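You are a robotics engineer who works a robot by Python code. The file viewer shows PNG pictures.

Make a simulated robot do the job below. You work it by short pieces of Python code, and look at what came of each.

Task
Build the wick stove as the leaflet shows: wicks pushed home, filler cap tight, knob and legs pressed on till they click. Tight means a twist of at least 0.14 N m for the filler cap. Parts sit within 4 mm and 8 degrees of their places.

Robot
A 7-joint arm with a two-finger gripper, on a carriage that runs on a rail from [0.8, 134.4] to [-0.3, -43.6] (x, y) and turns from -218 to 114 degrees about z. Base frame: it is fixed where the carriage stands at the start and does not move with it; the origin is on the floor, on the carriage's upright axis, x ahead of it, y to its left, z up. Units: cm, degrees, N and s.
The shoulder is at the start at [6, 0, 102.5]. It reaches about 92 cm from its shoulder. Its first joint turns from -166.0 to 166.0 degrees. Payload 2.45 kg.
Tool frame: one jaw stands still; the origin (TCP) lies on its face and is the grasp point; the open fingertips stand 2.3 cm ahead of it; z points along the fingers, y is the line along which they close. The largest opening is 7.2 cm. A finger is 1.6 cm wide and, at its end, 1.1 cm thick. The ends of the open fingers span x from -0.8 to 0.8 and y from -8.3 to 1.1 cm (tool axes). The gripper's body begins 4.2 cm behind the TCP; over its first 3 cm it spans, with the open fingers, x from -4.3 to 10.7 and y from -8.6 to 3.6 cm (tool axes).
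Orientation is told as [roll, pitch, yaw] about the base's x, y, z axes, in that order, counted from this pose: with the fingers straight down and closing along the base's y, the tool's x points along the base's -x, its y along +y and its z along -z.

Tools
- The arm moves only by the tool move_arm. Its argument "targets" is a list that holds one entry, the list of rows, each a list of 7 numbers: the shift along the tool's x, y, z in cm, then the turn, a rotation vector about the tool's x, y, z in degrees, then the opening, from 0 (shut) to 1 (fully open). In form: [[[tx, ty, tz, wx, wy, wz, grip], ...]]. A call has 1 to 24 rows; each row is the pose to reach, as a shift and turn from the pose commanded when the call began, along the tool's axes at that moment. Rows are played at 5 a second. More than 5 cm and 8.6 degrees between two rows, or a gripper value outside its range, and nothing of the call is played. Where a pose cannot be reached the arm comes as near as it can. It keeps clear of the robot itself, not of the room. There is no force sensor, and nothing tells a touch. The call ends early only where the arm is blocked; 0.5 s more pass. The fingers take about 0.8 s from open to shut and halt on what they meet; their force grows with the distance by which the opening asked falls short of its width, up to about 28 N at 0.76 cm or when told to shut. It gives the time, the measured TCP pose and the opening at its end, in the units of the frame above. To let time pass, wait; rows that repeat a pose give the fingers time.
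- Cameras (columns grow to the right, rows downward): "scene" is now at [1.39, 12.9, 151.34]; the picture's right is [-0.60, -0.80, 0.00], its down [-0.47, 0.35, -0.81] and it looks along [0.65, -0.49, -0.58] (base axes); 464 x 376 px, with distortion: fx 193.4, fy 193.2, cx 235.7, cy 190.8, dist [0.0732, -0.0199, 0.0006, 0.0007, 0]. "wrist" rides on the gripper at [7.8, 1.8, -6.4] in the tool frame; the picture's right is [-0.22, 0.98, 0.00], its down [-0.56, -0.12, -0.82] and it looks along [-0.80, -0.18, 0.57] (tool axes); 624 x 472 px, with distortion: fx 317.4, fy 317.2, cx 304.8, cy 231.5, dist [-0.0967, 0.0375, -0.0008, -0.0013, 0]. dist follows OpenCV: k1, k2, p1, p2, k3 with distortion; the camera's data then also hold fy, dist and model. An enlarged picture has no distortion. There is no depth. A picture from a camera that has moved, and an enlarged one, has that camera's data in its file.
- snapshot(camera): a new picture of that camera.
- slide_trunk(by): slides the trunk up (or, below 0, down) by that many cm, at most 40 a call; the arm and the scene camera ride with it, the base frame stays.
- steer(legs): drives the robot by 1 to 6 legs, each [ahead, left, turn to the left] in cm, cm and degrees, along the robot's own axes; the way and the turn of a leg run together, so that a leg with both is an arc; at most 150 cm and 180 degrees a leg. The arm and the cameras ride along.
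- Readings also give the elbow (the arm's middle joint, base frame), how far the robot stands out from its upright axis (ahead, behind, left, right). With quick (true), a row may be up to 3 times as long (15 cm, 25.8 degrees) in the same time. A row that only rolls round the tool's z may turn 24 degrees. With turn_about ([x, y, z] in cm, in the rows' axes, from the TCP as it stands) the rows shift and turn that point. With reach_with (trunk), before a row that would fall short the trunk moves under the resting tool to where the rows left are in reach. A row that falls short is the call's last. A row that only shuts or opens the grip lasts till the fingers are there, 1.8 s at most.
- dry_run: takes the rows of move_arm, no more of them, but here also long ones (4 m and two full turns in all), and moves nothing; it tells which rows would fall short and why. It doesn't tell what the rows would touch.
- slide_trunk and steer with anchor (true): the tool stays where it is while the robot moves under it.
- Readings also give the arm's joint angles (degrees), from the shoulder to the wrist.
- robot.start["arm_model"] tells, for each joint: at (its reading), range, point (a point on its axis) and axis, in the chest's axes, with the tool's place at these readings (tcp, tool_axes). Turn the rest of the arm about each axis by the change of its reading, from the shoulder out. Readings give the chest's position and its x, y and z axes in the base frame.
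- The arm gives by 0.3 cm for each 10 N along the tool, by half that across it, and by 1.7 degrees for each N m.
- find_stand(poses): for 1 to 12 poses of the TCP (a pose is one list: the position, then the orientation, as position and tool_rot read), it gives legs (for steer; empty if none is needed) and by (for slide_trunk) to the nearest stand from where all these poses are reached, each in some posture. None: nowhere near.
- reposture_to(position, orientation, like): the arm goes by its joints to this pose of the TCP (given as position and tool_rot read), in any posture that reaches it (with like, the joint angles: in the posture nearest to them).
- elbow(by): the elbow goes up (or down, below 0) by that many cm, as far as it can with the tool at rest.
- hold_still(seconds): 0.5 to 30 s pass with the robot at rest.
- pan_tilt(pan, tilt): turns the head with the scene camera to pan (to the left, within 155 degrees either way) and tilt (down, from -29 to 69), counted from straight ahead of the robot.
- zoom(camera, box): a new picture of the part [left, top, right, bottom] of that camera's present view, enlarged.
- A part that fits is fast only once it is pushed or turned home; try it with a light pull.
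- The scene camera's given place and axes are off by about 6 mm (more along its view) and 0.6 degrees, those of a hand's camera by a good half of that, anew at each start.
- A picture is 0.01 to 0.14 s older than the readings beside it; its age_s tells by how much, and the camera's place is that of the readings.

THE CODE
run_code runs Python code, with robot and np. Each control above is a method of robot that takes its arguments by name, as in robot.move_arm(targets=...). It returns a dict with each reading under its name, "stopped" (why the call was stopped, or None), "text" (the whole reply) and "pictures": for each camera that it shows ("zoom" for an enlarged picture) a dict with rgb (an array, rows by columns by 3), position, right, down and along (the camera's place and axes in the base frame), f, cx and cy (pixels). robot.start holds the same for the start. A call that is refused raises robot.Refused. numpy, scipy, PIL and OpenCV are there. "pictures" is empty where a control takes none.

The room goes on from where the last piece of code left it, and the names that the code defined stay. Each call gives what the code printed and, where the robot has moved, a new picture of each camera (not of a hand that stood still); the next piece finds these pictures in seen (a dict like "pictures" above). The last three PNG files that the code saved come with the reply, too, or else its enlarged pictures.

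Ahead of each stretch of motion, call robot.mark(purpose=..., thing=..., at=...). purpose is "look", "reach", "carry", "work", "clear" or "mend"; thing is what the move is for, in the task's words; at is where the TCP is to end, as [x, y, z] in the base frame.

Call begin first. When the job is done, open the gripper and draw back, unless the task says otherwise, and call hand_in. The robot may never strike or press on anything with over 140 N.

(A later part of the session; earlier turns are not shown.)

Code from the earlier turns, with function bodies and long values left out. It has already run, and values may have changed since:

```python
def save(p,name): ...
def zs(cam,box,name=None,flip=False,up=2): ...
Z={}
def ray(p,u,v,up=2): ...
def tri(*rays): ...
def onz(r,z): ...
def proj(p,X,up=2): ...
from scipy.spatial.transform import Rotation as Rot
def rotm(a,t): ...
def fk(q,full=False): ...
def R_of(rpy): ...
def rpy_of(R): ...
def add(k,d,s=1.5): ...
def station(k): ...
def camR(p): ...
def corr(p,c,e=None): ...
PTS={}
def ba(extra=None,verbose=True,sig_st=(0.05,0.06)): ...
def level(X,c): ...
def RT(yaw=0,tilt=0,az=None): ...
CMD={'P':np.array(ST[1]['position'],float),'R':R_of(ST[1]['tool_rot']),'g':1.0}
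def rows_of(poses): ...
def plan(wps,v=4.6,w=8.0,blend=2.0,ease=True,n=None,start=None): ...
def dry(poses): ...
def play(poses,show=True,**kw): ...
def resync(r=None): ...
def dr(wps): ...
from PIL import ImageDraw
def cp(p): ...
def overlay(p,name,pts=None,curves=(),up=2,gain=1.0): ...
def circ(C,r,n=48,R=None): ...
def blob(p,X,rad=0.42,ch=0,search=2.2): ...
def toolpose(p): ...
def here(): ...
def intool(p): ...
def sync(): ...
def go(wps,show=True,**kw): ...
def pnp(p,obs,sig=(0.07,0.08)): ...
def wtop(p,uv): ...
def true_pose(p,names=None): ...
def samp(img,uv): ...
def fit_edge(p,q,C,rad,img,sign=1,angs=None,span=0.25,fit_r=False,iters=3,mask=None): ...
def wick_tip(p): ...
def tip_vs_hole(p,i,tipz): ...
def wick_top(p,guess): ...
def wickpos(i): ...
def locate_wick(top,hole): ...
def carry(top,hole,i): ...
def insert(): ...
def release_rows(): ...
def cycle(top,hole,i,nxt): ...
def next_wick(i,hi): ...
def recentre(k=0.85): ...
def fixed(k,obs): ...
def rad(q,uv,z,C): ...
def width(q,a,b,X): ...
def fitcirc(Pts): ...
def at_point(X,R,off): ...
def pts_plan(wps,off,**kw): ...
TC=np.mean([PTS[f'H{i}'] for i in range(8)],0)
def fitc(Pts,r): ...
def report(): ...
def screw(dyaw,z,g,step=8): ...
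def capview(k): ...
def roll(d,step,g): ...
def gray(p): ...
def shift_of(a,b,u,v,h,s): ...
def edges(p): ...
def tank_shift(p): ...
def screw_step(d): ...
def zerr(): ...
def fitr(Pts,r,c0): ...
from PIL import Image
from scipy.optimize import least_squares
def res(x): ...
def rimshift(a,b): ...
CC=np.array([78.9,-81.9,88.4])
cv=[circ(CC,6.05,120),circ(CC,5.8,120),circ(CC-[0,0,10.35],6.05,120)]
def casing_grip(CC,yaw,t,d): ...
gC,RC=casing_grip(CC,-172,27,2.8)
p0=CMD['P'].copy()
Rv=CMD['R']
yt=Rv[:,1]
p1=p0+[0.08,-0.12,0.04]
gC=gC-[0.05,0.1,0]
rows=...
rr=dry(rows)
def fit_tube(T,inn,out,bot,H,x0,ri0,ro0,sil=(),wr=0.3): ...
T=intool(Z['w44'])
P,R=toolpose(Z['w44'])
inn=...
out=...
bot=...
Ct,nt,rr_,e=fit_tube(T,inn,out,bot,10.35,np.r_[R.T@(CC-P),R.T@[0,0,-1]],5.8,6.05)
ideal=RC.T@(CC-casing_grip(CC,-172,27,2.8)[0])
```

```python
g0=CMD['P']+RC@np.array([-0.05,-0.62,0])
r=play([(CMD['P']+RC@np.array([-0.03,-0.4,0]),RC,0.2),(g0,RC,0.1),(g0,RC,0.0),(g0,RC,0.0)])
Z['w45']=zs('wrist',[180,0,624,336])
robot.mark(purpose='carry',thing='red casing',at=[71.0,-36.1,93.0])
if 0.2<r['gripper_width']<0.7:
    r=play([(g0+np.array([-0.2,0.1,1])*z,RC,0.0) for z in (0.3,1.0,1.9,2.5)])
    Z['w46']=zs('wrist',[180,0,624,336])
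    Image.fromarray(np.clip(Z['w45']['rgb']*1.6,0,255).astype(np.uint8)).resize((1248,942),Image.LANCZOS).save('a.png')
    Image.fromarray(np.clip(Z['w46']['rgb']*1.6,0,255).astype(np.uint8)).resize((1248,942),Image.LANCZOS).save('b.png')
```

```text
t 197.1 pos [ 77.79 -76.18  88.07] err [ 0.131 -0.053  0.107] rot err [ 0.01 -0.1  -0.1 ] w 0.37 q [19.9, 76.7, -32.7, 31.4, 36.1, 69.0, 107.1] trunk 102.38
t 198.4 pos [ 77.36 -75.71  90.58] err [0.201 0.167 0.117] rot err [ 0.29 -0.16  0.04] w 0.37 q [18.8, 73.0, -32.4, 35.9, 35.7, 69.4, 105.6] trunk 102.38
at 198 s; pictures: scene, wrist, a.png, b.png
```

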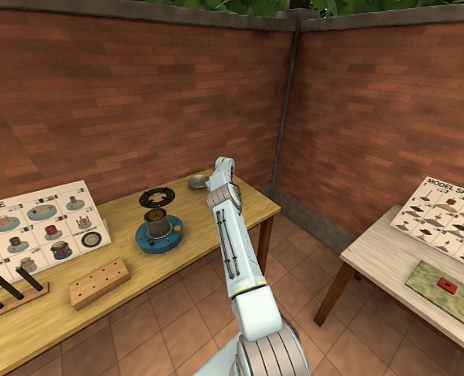

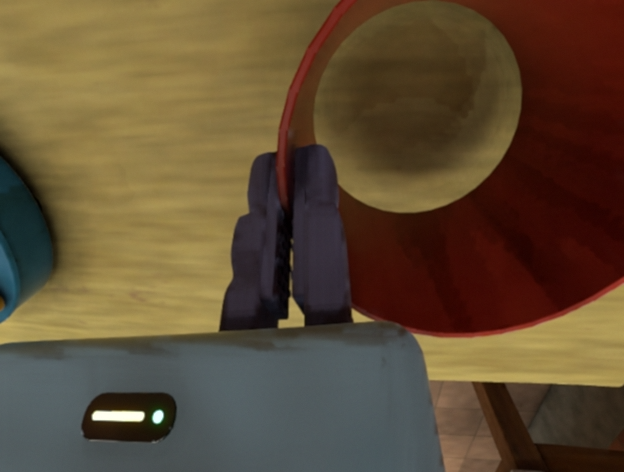

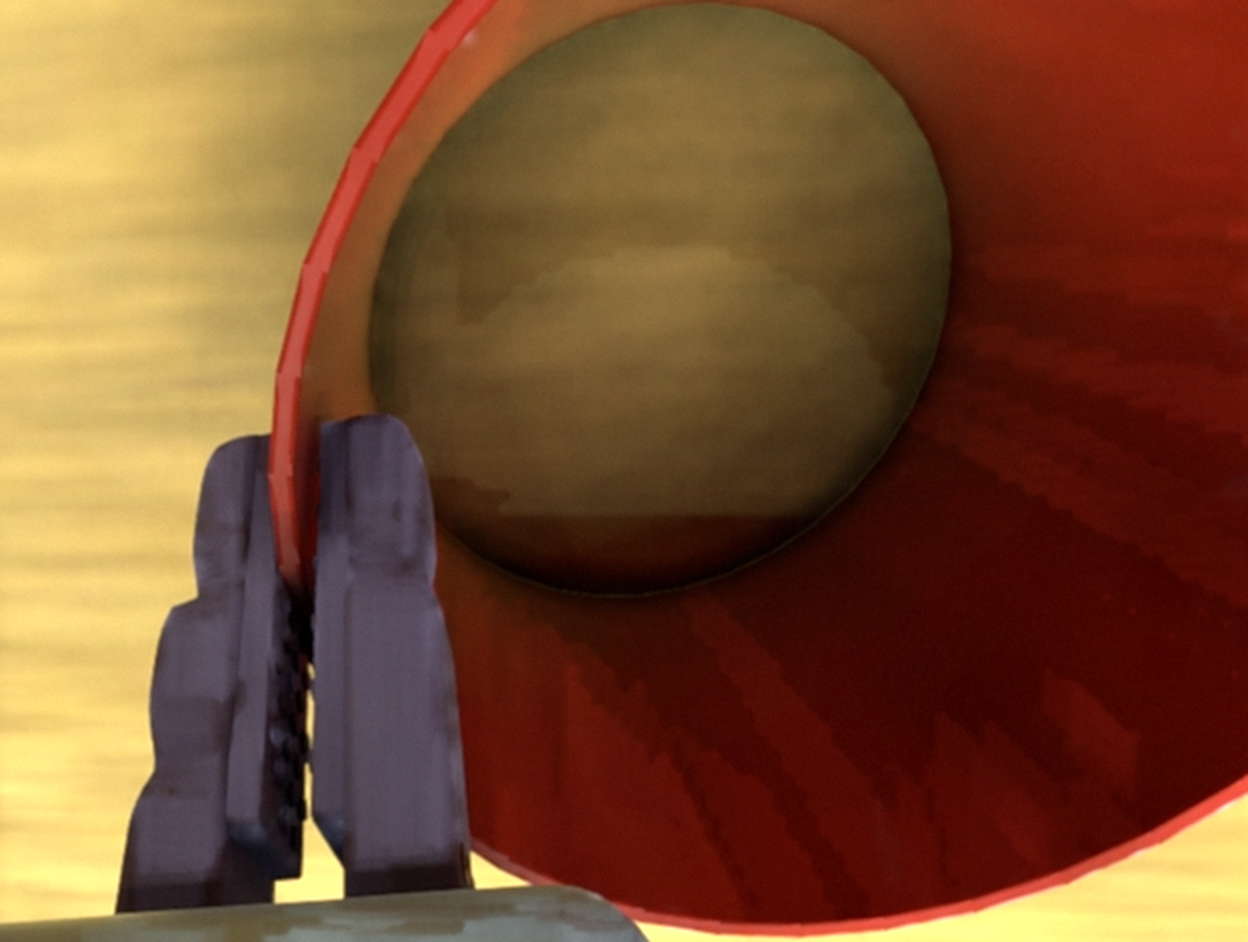

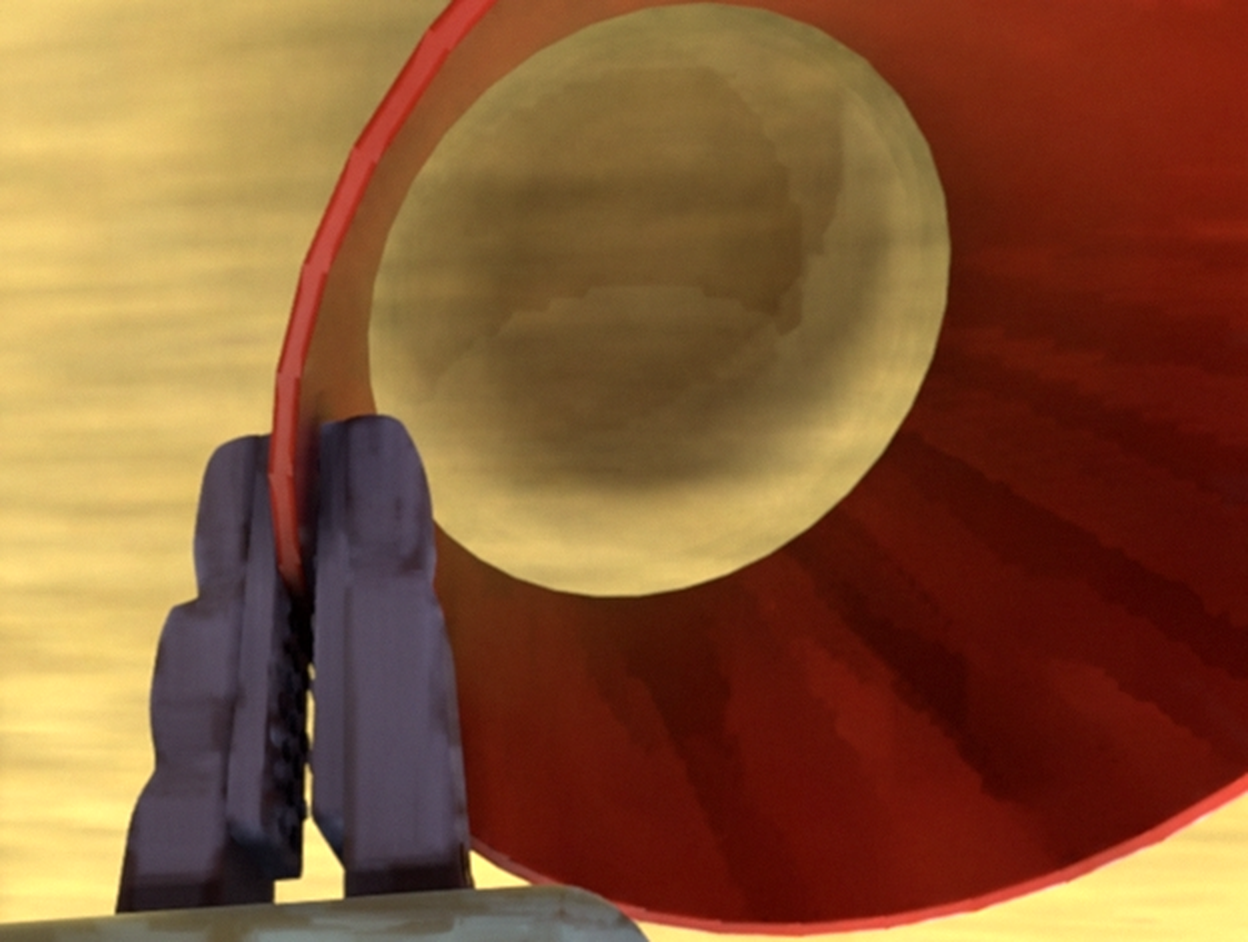

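```python
from scipy import ndimage as ndi
def basis(n):
    e1=np.cross(n,[0,1,0]);e1/=np.linalg.norm(e1);return e1,np.cross(n,e1)
def snap_edges(p,q,C,n,rad,img,sign,span=0.5,step=3,mask=None,thr=0.4):
    e1,e2=basis(n);a=np.radians(np.arange(0,360,step));U=np.cos(a)[:,None]*e1+np.sin(a)[:,None]*e2;dr_=np.linspace(-span,span,121)
    Xs=C+U[:,None,:]*(rad+dr_)[None,:,None];uv=proj(q,Xs,1);pr=samp(img,uv)
    g=sign*ndi.gaussian_filter1d(pr,2,axis=1,order=1);j=g[:,4:-4].argmax(1)+4;st=g[np.arange(len(j)),j];H,W=img.shape
    E=uv[np.arange(len(j)),j];ok=(uv[...,0].min(1)>0)&(uv[...,0].max(1)<W-1)&(uv[...,1].min(1)>0)&(uv[...,1].max(1)<H-1)&((Xs[:,0]-q['position'])@q['along']>0)
    E2=(E+0.5)*2-0.5
    if mask is not None: ok&=mask(E2)
    ok&=st>thr*np.percentile(st[ok],60)
    return [tuple(e) for e in E2[ok]]
p=Z['w46'];T=intool(p);G=p['rgb'][...,1].astype(float)
fing=lambda E:~((E[:,0]<485)&(E[:,1]>400))&~((E[:,1]>875)&(E[:,0]<660))
C_=Ct+[0.05,0.62,0]
bot=snap_edges(p,T,C_+10.35*nt,nt,5.8,G,-1,0.5,mask=fing)
out=snap_edges(p,T,C_,nt,6.03,G,+1,0.4,mask=fing)
for H in (10.35,10.45,10.55):
    Ct2,nt2,rr_,e=fit_tube(T,[(497,0),(440,60),(376,160),(326,275),(300,385),(292,480)],out,bot,H,np.r_[C_,nt],5.8,6.05,wr=0.05)
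    print(H,len(bot),len(out),Ct2,nt2,rr_,e,'bottom',Ct2+H*nt2)
P5,R5=toolpose(Z['w45']);print('on table: rim',P5+R5@Ct2,'axis',R5@nt2)
I=Image.fromarray(np.clip(p['rgb']*1.6,0,255).astype(np.uint8)).resize((1248,942),Image.LANCZOS);d=ImageDraw.Draw(I)
for u,v in bot+out: d.ellipse([u-2,v-2,u+2,v+2],fill=(0,255,255))
I.save('a.png')
```

```text
10.35 82 23 [ 0.59   5.693 -0.294] [-0.458  0.     0.889] [5.753 5.99 ] 0.024917383743621024 bottom [-4.15   5.697  8.907]
10.45 82 23 [ 0.521  5.728 -0.236] [-0.458  0.     0.889] [5.809 6.048] 0.025221277326151238 bottom [-4.264  5.732  9.053]
10.55 82 23 [ 0.453  5.764 -0.178] [-0.458  0.     0.889] [5.864 6.106] 0.025525185245140913 bottom [-4.378  5.768  9.2  ]
on table: rim [ 78.973 -81.581  88.444] axis [ 0.    -0.001 -1.   ]
at 198 s; pictures: a.png
```

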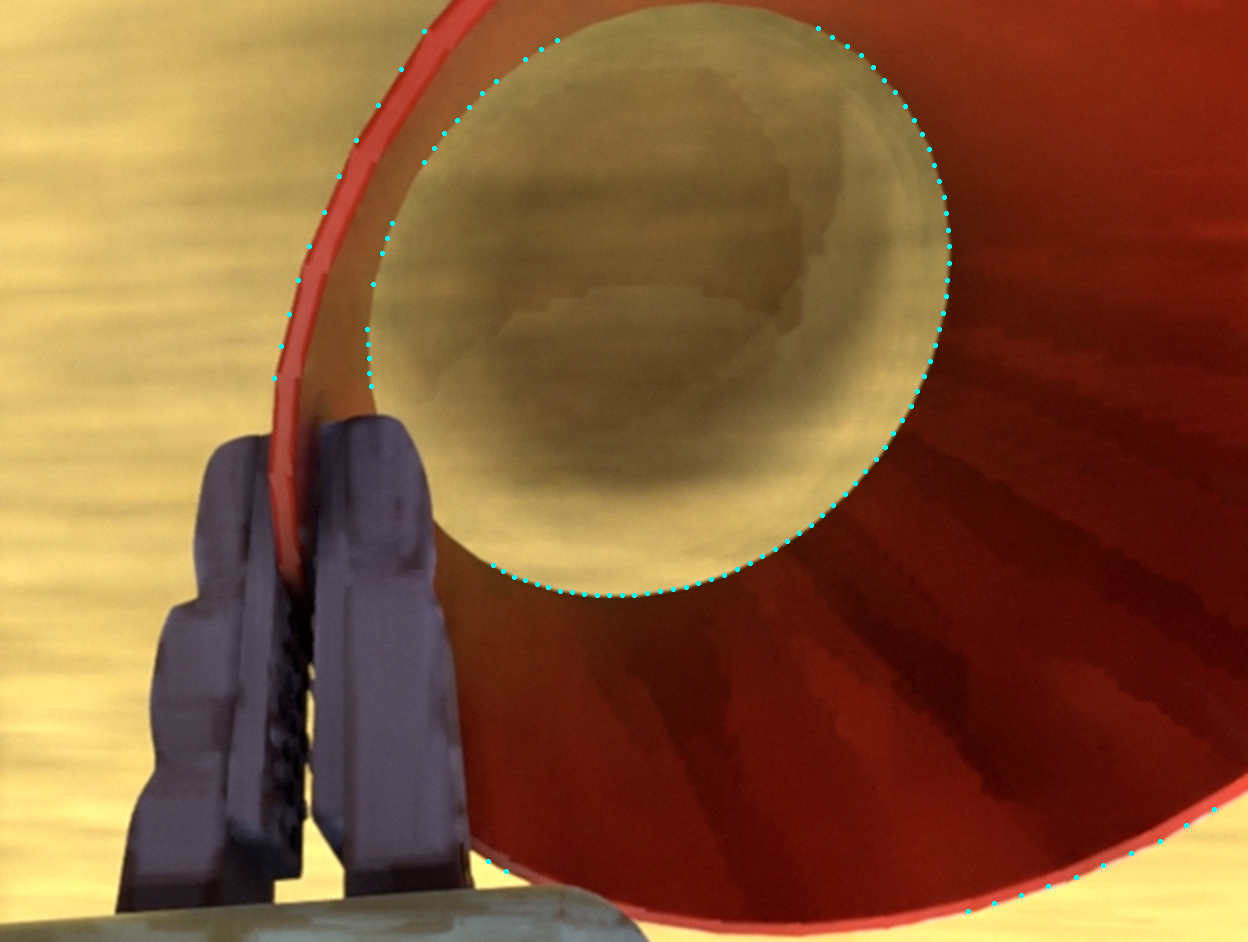

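```python
CT=np.array([0.52,5.73,-0.235]);CN=np.array([-0.458,0,0.889]);CN/=np.linalg.norm(CN);CB=CT+10.46*CN
def align(a,b):
    a=a/np.linalg.norm(a);b=b/np.linalg.norm(b);v=np.cross(a,b);s=np.linalg.norm(v)
    return np.eye(3) if s<1e-9 else Rot.from_rotvec(v/s*np.arctan2(s,a@b)).as_matrix()
R0=RT(-165,27,15);yh=R0[:,1].copy()
RC2=align(R0@CN,np.array([0,0,-1.])+np.tan(np.radians(2.2))*yh)@R0
C0=np.r_[TC[:2],0]-0.05*yh-[0.1,0.05,0]
robot.mark(purpose='carry',thing='red casing',at=[round(float(v),1) for v in C0+[0,0,83.2]-RC2@CB])
rows=pts_plan([((76.5,-75,86.5),RC),((73.5,-58,96.0),RC2),(C0+[0,0,96.4],RC2),(C0+[0,0,85.2],RC2)],CB,v=3.3,blend=1.3)
print(len(rows));rr=dry(rows)
if 'every' in rr['text']:
    r=play(rows)
    Z['w47']=zs('wrist',[230,0,560,250]);P,R=toolpose(Z['w47']);print('bottom',P+R@CB,R@CN)
    e1,e2=basis(CN);RB=np.stack([e1,e2,CN],1)
    overlay(Z['w47'],'a.png',pts={},gain=1.8,curves=[circ(P+R@CB,5.81,120,R@RB),circ(np.r_[TC[:2],92.47],4.70,120),circ(np.r_[TC[:2],83.6],5.66,120)])
```

```text
20
every row is in reach
t 202.7 pos [ 70.08 -35.91  95.08] err [-0.008 -0.036  0.094] rot err [-0.15  0.1   0.2 ] w 0.41 q [-27.6, 46.3, -33.8, 90.2, 46.3, 35.7, 118.5] trunk 102.38
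bottom [ 72.132 -41.457  85.158] [ 0.01  -0.037 -0.999]
at 203 s; pictures: scene, wrist, a.png
```

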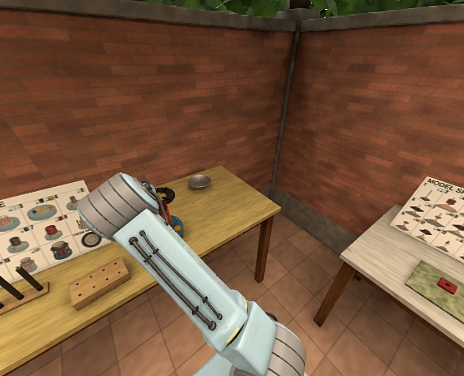

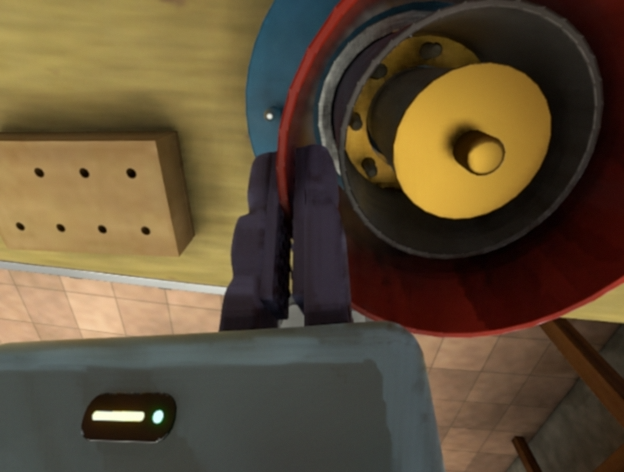

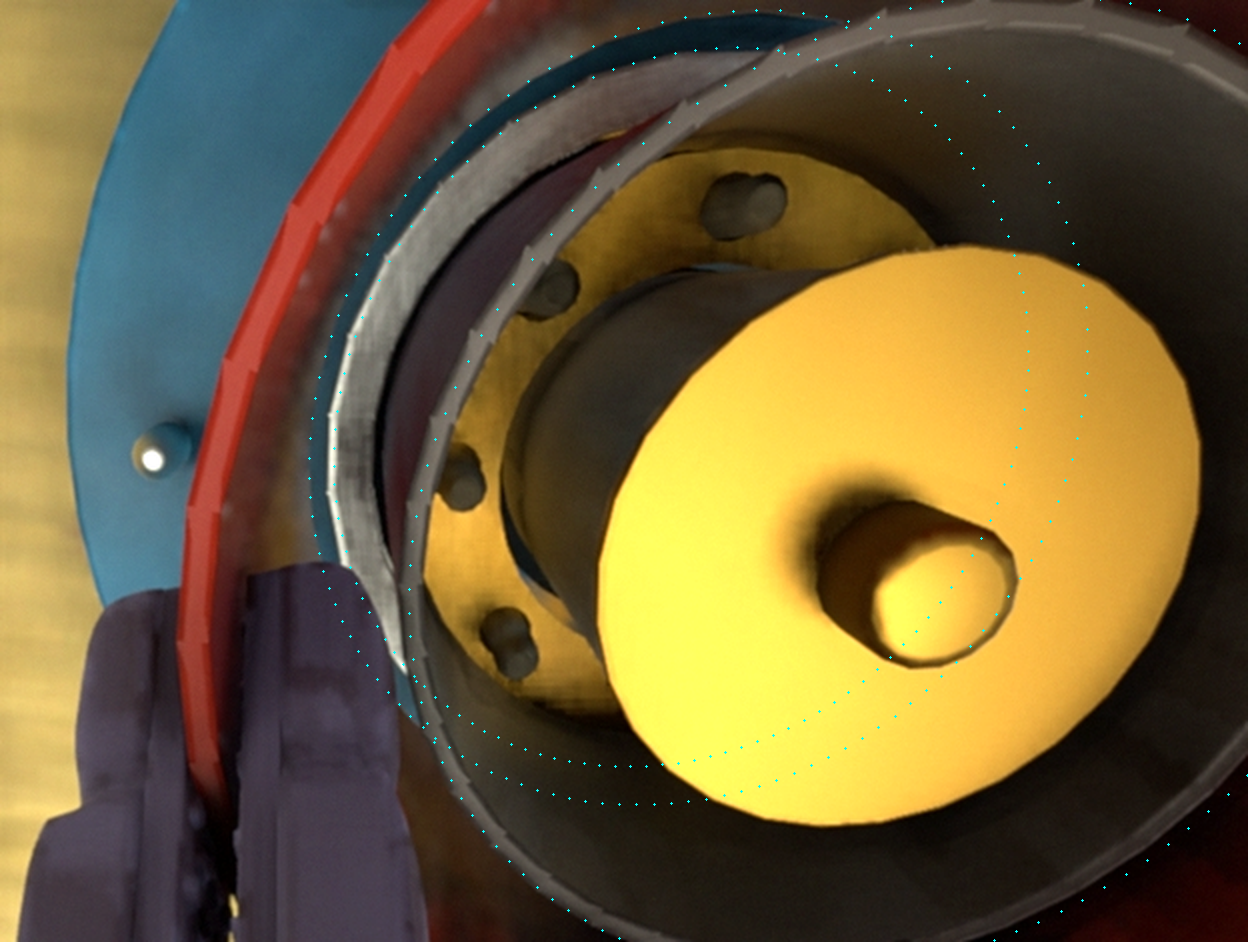

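```python
p=Z['w47'];T=intool(p);P,R=toolpose(p);q=cp(p)
for uv in [(345,566),(372,600),(390,660),(400,750),(402,800),(416,850),(428,940)]:
    a,d=ray(T,*uv);print(uv,[ (a+d*(x-a[0])/d[0])[1:].round(2).tolist() for x in (0.8,0,-0.8)])
ring=[(400,660),(345,565),(329,492),(330,412),(350,333),(384,256),(436,188),(505,127),(585,80),(675,56),(750,52)]
print('ring',fitr([onz(ray(q,*uv),83.6) for uv in ring],5.67,TC))
slv=[(625,935),(545,880),(497,835),(455,780),(425,715),(404,600),(409,500),(428,418),(470,333),(525,250),(597,172),(680,103),(778,46),(880,11),(1000,932),(1130,857),(1246,752)]
print('sleeve',fitcirc([onz(ray(q,*uv),92.47) for uv in slv]))
bo=[(322,562),(311,490),(313,420),(332,335),(372,250),(425,182),(500,105),(580,58),(670,25),(760,14),(830,20)]
Bc=P+R@CB;nw=R@CN
E=[]
for uv in bo:
    a,d=ray(q,*uv);E.append(a+d*((Bc-a)@nw)/(d@nw))
print('casing',fitr(E,5.81,TC),Bc)
print('finger corner',[ (P+R@np.array(v)).round(2) for v in ([-0.8,1.1,2.27],[0.8,1.1,2.27],[-0.8,1.3,1.0])],[np.linalg.norm((P+R@np.array(v))[:2]-TC[:2]).round(2) for v in ([-0.8,1.1,2.27],[0.8,1.1,2.27],[-0.8,1.3,1.0],[0,1.3,1.0])])
```

```text
(345, 566) [[1.08, 2.02], [0.97, 2.99], [0.86, 3.96]]
(372, 600) [[1.31, 1.5], [1.23, 2.41], [1.14, 3.32]]
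(390, 660) [[1.43, 0.71], [1.36, 1.53], [1.29, 2.35]]
(400, 750) [[1.45, -0.31], [1.39, 0.39], [1.32, 1.09]]
(402, 800) [[1.44, -0.82], [1.37, -0.18], [1.3, 0.45]]
(416, 850) [[1.51, -1.32], [1.46, -0.74], [1.4, -0.15]]
(428, 940) [[1.55, -2.11], [1.49, -1.63], [1.44, -1.14]]
ring (array([ 72.102, -41.595]), np.float64(0.086))
sleeve (array([ 72.217, -41.584,   4.657]), np.float64(0.08913758206158828))
casing (array([ 72.087, -41.479]), np.float64(0.05)) [ 72.132 -41.457  85.158]
finger corner [array([ 70.81, -36.72,  92.6 ]), array([ 72.18, -36.32,  93.33]), array([ 70.29, -37.02,  93.74])] [np.float64(5.14), np.float64(5.37), np.float64(5.01), np.float64(5.0)]
at 203 s; pictures: none, as the robot has not moved
```

```python
p0=CMD['P']+[0.02,-0.07,0];Rv=CMD['R']
r=play([(p0+[0,0,-z],Rv,0.0) for z in (0.3,0.9,1.4,1.75,2.0)])
Z['w48']=zs('wrist',[230,0,560,250]);P,R=toolpose(Z['w48']);print('bottom',P+R@CB,R@CN)
overlay(Z['w48'],'a.png',pts={},gain=1.8,curves=[circ(P+R@CB,5.81,120,R@RB),circ(np.r_[TC[:2],92.47],4.70,120),circ(np.r_[TC[:2],83.6],5.66,120)])
```

```text
t 203.9 pos [ 70.17 -36.13  93.04] err [ 0.062 -0.186  0.054] rot err [0.05 0.05 0.4 ] w 0.41 q [-26.3, 47.7, -31.8, 90.7, 49.1, 33.2, 116.8] trunk 102.38
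bottom [ 72.186 -41.622  83.171] [ 0.011 -0.036 -0.999]
at 204 s; pictures: scene, wrist, a.png
```

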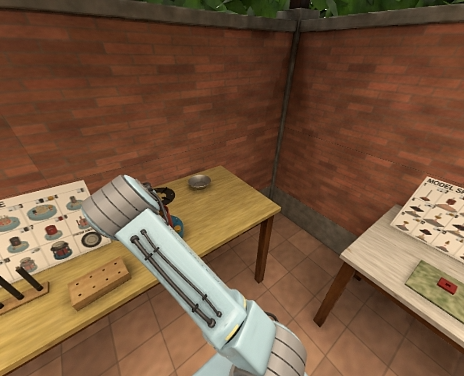

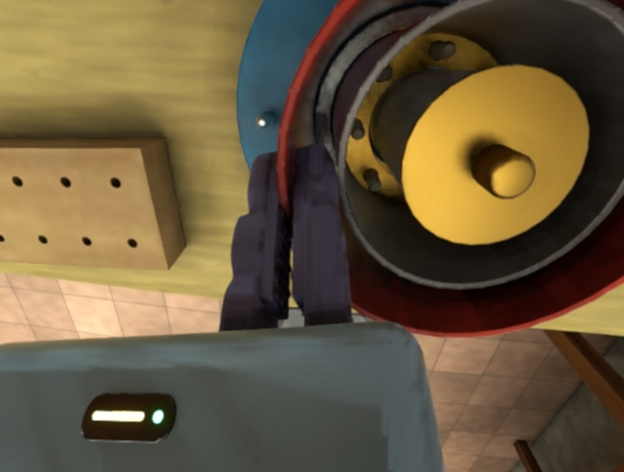

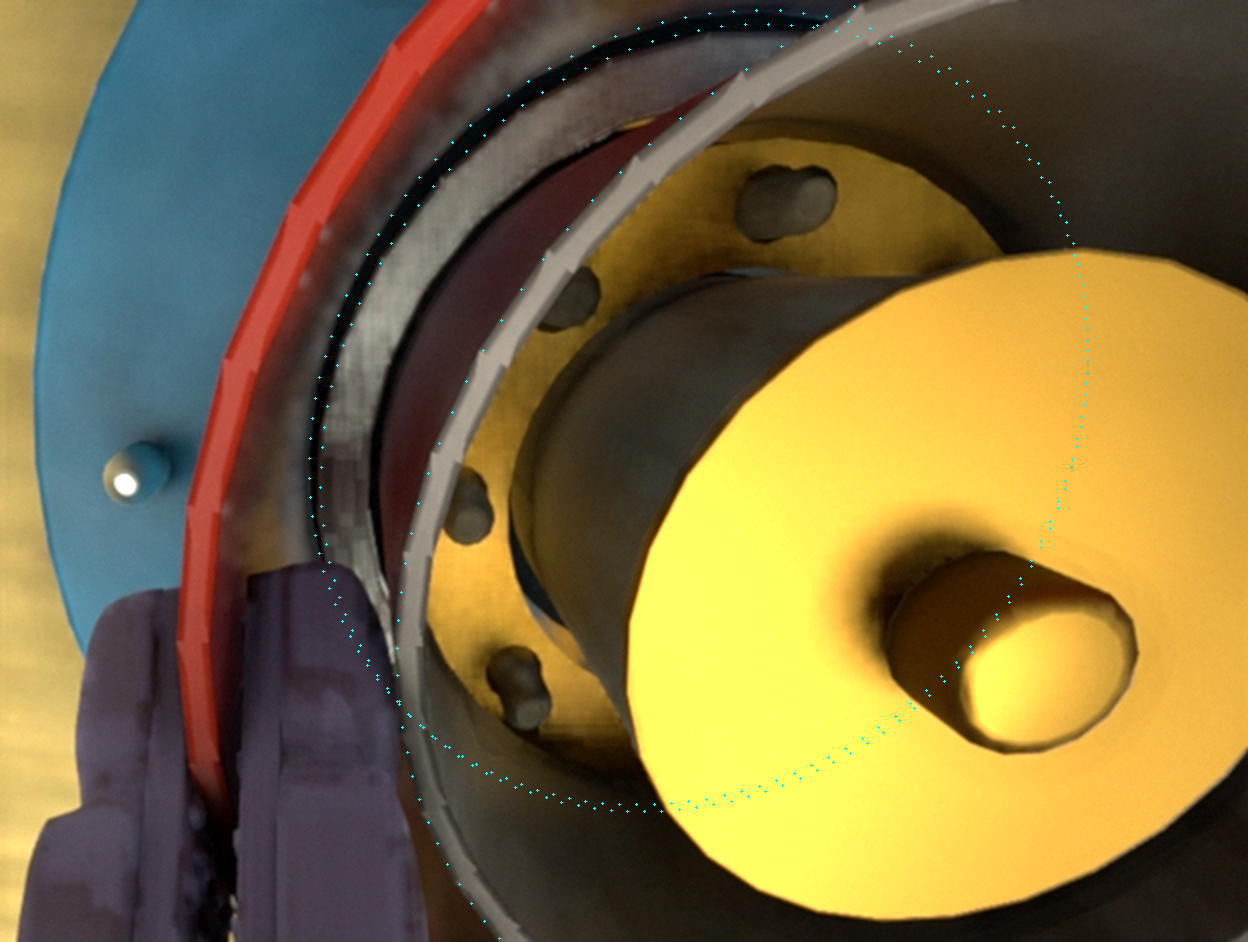

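```python
overlay(Z['w9_legs'],'a.png',gain=1.8,curves=[circ(PTS['L0']-[0,0,1.3],0.8,24),circ(np.r_[PTS['L0'][:2],78.9],0.8,24)])
overlay(Z['w10_legs'],'b.png',gain=1.8,curves=[circ(PTS['L0']-[0,0,1.3],0.8,24),circ(np.r_[PTS['L0'][:2],78.9],0.8,24)])
Z['s48_legs']=zs('scene',[0,250,70,325]);overlay(Z['s48_legs'],'c.png',gain=1.5)
p=zs('scene',[150,150,300,270]);q=cp(p)
import cv2
def sc_ray(u,v):
    ps_=robot.snapshot(camera='scene')['pictures']['scene'];K=np.array([[193.4,0,235.7],[0,193.2,190.8],[0,0,1]])
    x=cv2.undistortPoints(np.array([[[u,v]]],float),K,np.array([0.0732,-0.0199,0.0006,0.0007,0]))[0,0];q=cp(ps_)
    d=q['along']+x[0]*q['right']+x[1]*q['down'];return q['position'],d/np.linalg.norm(d)
for uv in [(843/3-.33,625/3-.33),(665/3-.33,498/3-.33)]: print(onz(sc_ray(*uv),78.05))
```

```text
[  52.115 -103.876   78.05 ]
[ 114.914 -104.909   78.05 ]
at 204 s; pictures: a.png, b.png, c.png
```

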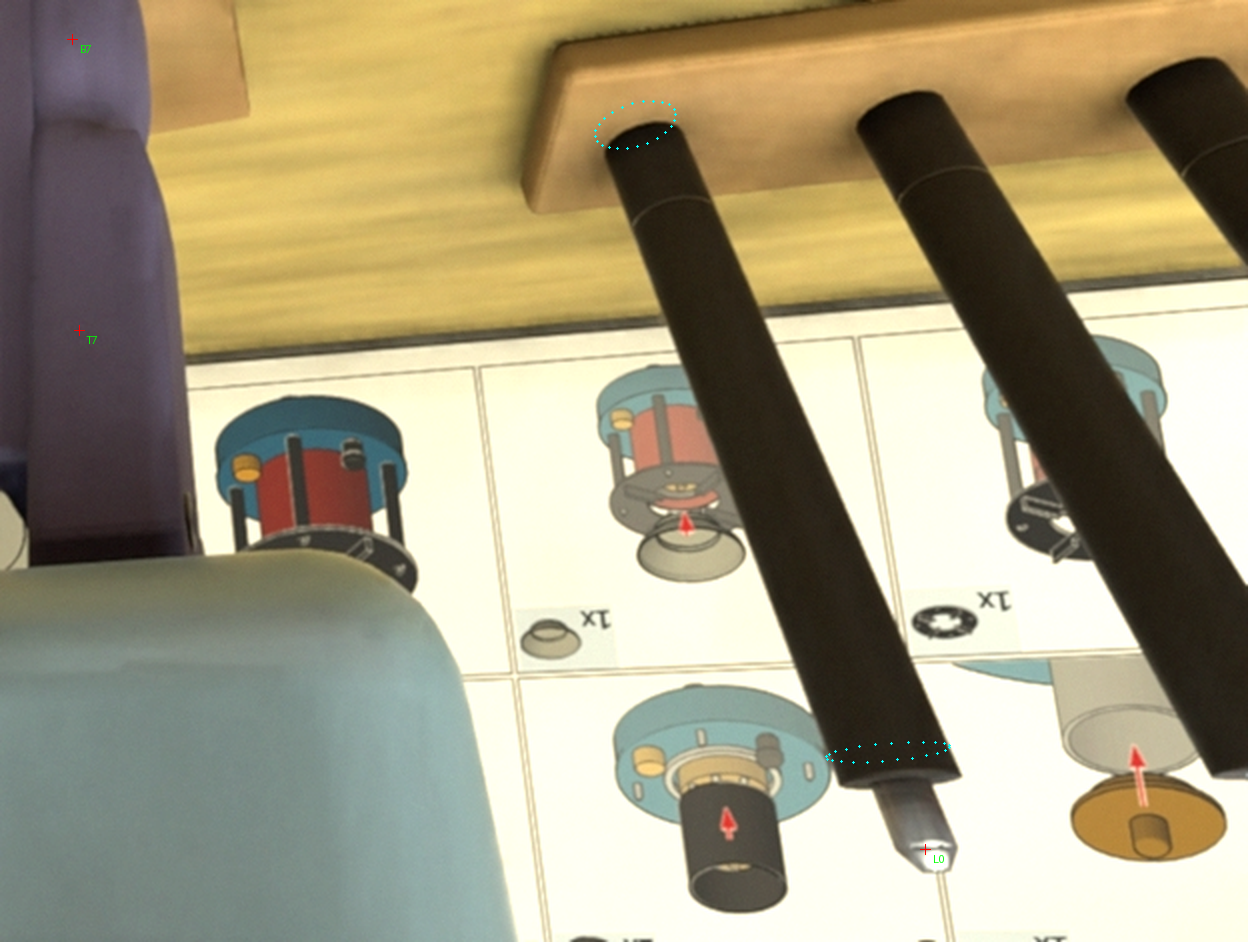

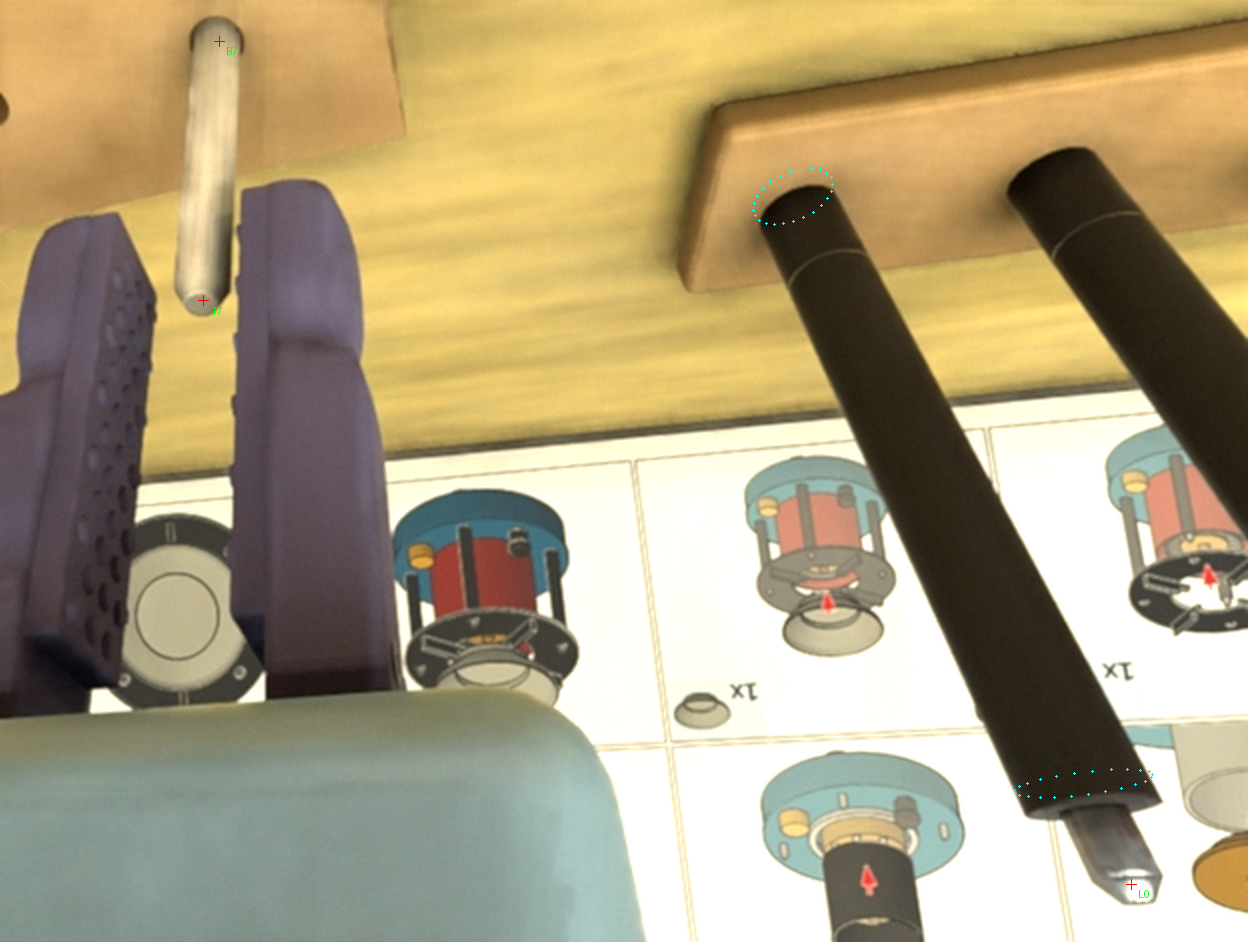

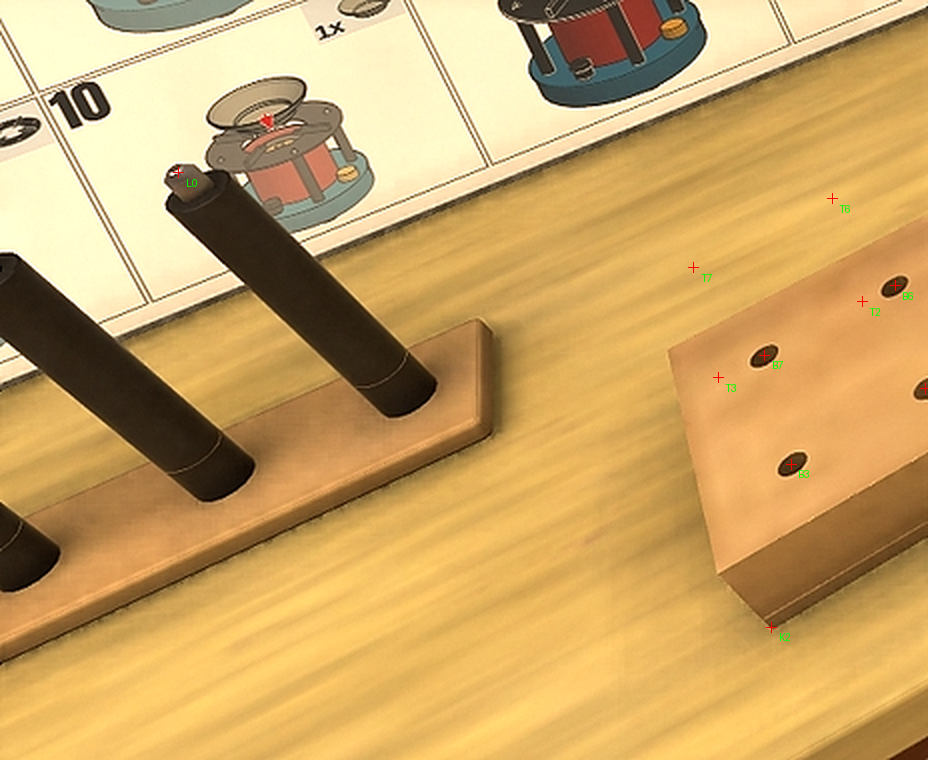

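```python
q9=cp(Z['w9_legs']);q10=cp(Z['w10_legs']);qs=cp(Z['s48_legs'])
sil=[(q9,(609,158)),(q9,(700,400)),(q9,(839,781)),(q9,(681,131)),(q9,(800,410)),(q9,(961,774)),
     (q10,(763,222)),(q10,(1028,813)),(q10,(833,192)),(q10,(1161,800))]
botp=[(q9,(612,140)),(q9,(635,126)),(q9,(660,121)),(q10,(770,203)),(q10,(790,190)),(q10,(815,184))]
def res(x):
    c=x[:2];r_=x[2];o=[]
    for q,uv in sil:
        a,d=ray(q,*uv);m=np.array([d[1],-d[0]]);m/=np.linalg.norm(m);o.append(abs((c-a[:2])@m)-r_)
    for q,uv in botp: o.append(np.linalg.norm(onz(ray(q,*uv),x[3])[:2]-c)-r_)
    return np.array(o)
s=least_squares(res,[73.7,0.8,0.8,79.4]);print(s.x,s.fun.round(2))
c=s.x[:2]
def z_at(q,uv,c):
    a,d=ray(q,*uv);t=((c-a[:2])@d[:2])/(d[:2]@d[:2]);return (a+t*d).round(2)
print('shoulder',z_at(q9,(900,777),c),z_at(q10,(1095,806),c),'pin top',z_at(q9,(935,868),c),z_at(q10,(1142,900),c),'pin cyl end',z_at(q9,(928,850),c))
print('pin r',np.linalg.norm(z_at(q9,(875,785),c)-z_at(q9,(931,782),c))/2, 'top r',np.linalg.norm(z_at(q9,(921,868),c)-z_at(q9,(950,868),c))/2)
print('scene base',fitr([onz(ray(qs,*uv),s.x[3]) for uv in [(388,413),(400,417),(420,411),(433,397),(436,385)]],0.8,c),fitr([onz(ray(qs,*uv),s.x[3]) for uv in [(200,498),(215,501),(235,494),(250,478),(255,465)]],0.8,c+[0,5]),fitr([onz(ray(qs,*uv),s.x[3]) for uv in [(5,590),(20,589),(40,581),(56,565),(60,552)]],0.8,c+[0,10]))
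overlay(Z['w26_plate'],'a.png',gain=2.2);overlay(Z['w4_bowl'],'b.png',gain=1.5)
overlay(Z['s44'],'c.png',gain=2.2)
```

```text
[73.475  0.702  0.726 79.578] [-0.04 -0.04  0.02  0.02  0.    0.05  0.    0.04 -0.05 -0.02 -0.03 -0.03 -0.    0.06  0.02 -0.  ]
shoulder [73.46  0.74 91.83] [73.47  0.7  91.79] pin top [73.47  0.72 93.01] [73.47  0.71 92.97] pin cyl end [73.47  0.72 92.79]
pin r 0.34745503306183595 top r 0.16815171720800137
scene base (array([73.43 ,  0.629]), np.float64(0.109)) (array([73.552,  5.626]), np.float64(0.067)) (array([73.689, 10.592]), np.float64(0.069))
at 204 s; pictures: a.png, b.png, c.png
```

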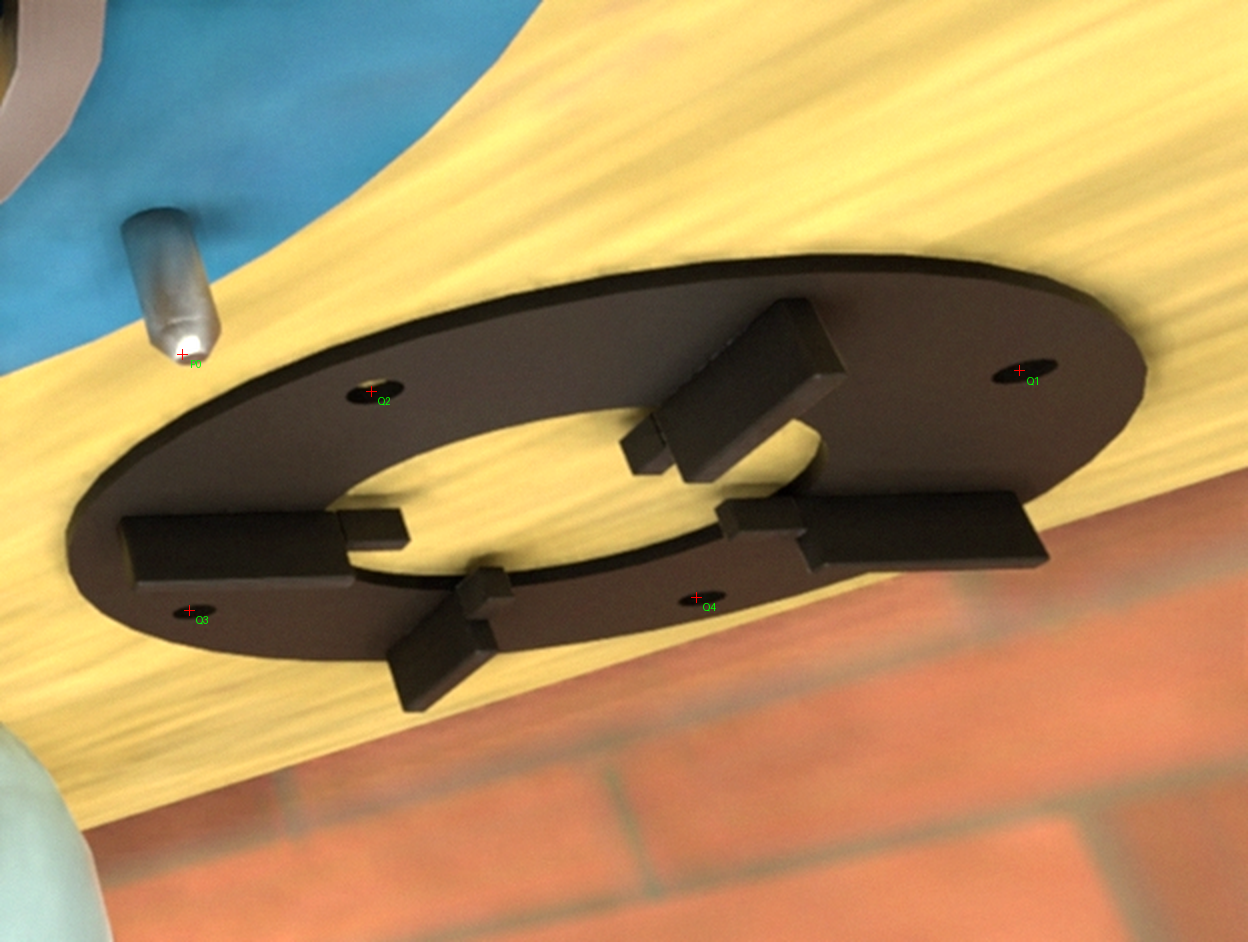

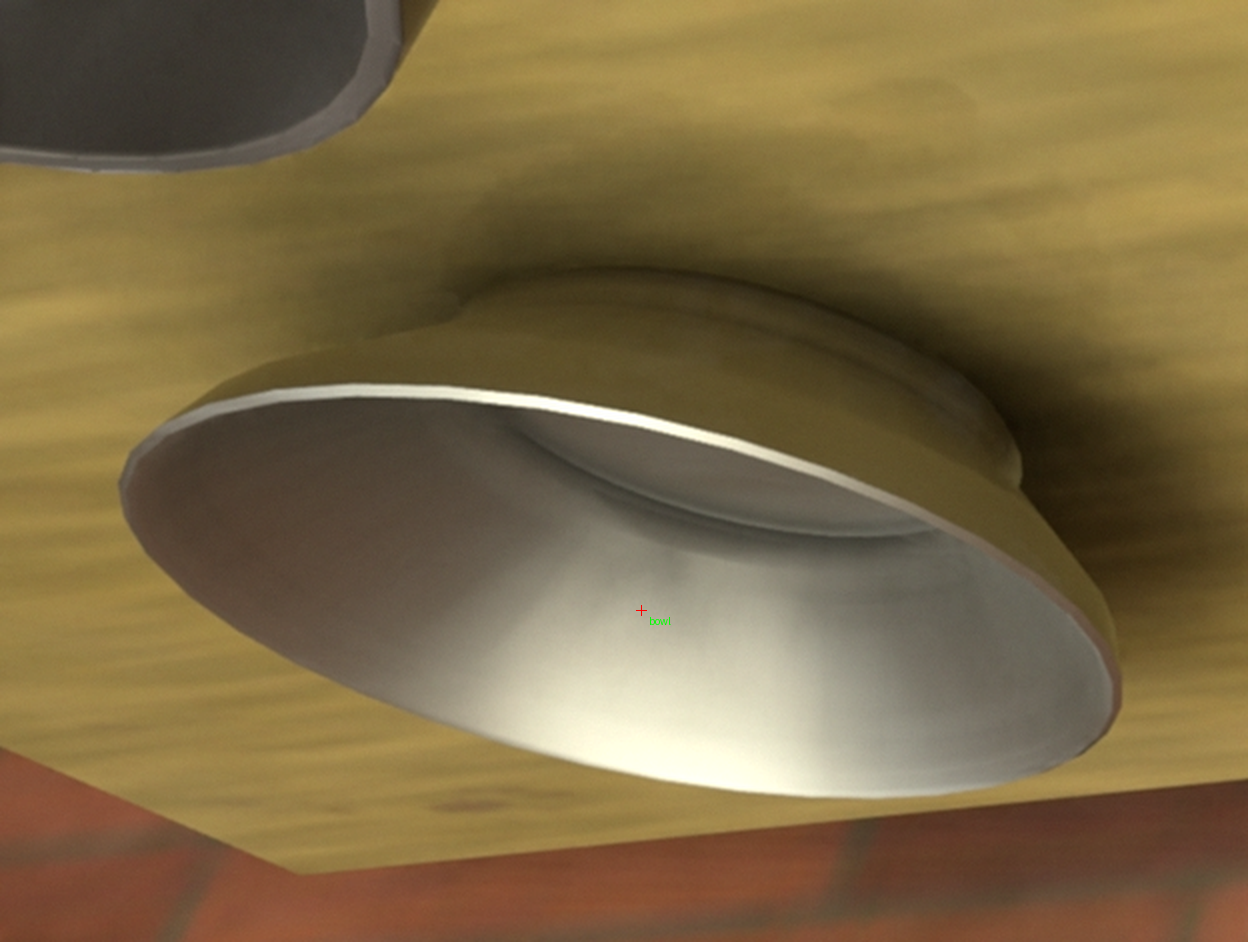

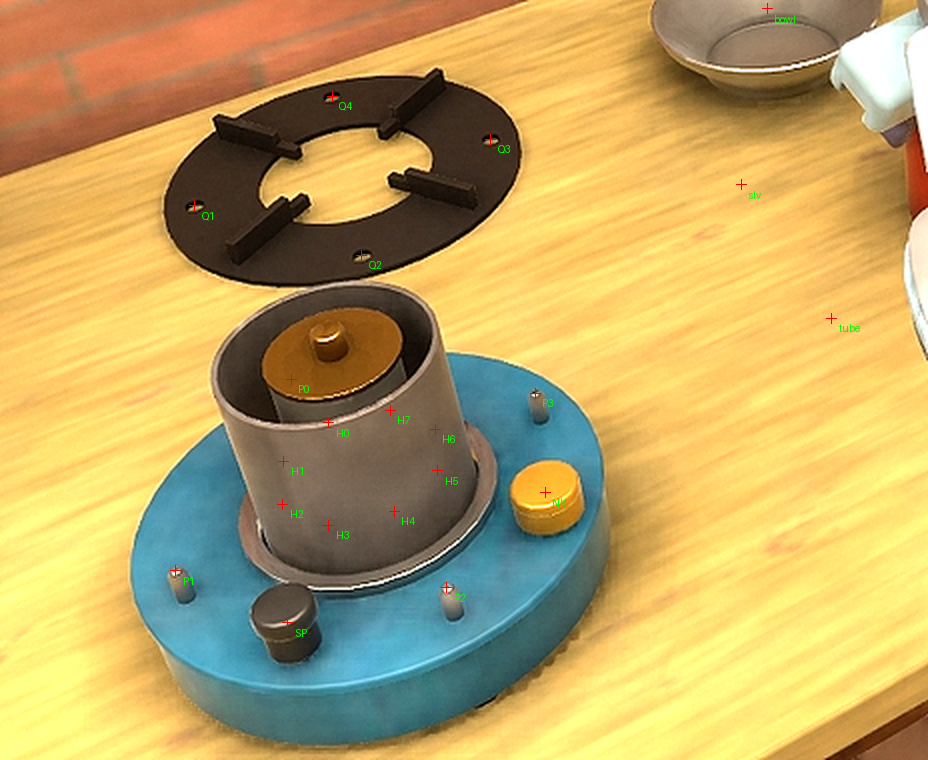

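```python
def leg_grip(xy,zsh,az,t,d):
    """TCP and rotation that put the leg's axis through the pad's lowest corner, d under the shoulder"""
    R=RT(az-180,t,az);return np.r_[xy[:2],zsh-d]-R@np.array([-0.7,0.04-0.74,2.27]),R
LEG=[np.array([73.46,0.68]),np.array([73.59,5.67]),np.array([73.72,10.66]),np.array([73.85,15.65])]
gL,RL=leg_grip(LEG[0],91.8,33,30,2.2);print(gL)
p0=CMD['P'].copy();Rv=CMD['R']
robot.mark(purpose='clear',thing='red casing',at=[round(float(v),1) for v in p0+[0,0,4.4]])
r=play([(p0,Rv,0.25),(p0+[0,0,0.4],Rv,0.25),(p0+[0,0,1.2],Rv,0.25),(p0+[0,-0.05,2.2],Rv,0.28),(p0+[0,-0.1,3.4],Rv,0.3),(p0+[0,-0.1,4.4],Rv,0.35)])
Z['w49']=zs('wrist',[230,0,624,300]);P,R=toolpose(Z['w49'])
overlay(Z['w49'],'a.png',pts={},gain=1.8,curves=[circ(np.r_[TC[:2],93.47],6.05,120),circ(np.r_[TC[:2],93.47],5.81,120),circ(np.r_[TC[:2],92.47],4.70,120),circ(np.r_[TC[:2],83.6],5.66,120)])
rows=plan([((71.5,-18,98.5),RT(-155,29,25),0.45),(gL+0.8*RL[:,1]+[-0.5,-0.3,4.6],RL,0.45),(gL+0.7*RL[:,1],RL,0.45)],v=4.2,blend=1.5)
rr=dry(rows)
```

```text
[73.398 -0.195 91.916]
t 206.1 pos [ 70.22 -35.97  97.46] err [0.112 0.074 0.074] rot err [ 0.08 -0.04 -0.3 ] w 2.49 q [-28.7, 44.9, -36.2, 89.3, 43.3, 38.9, 120.5] trunk 102.38
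every row is in reach
at 206 s; pictures: scene, wrist, a.png
```

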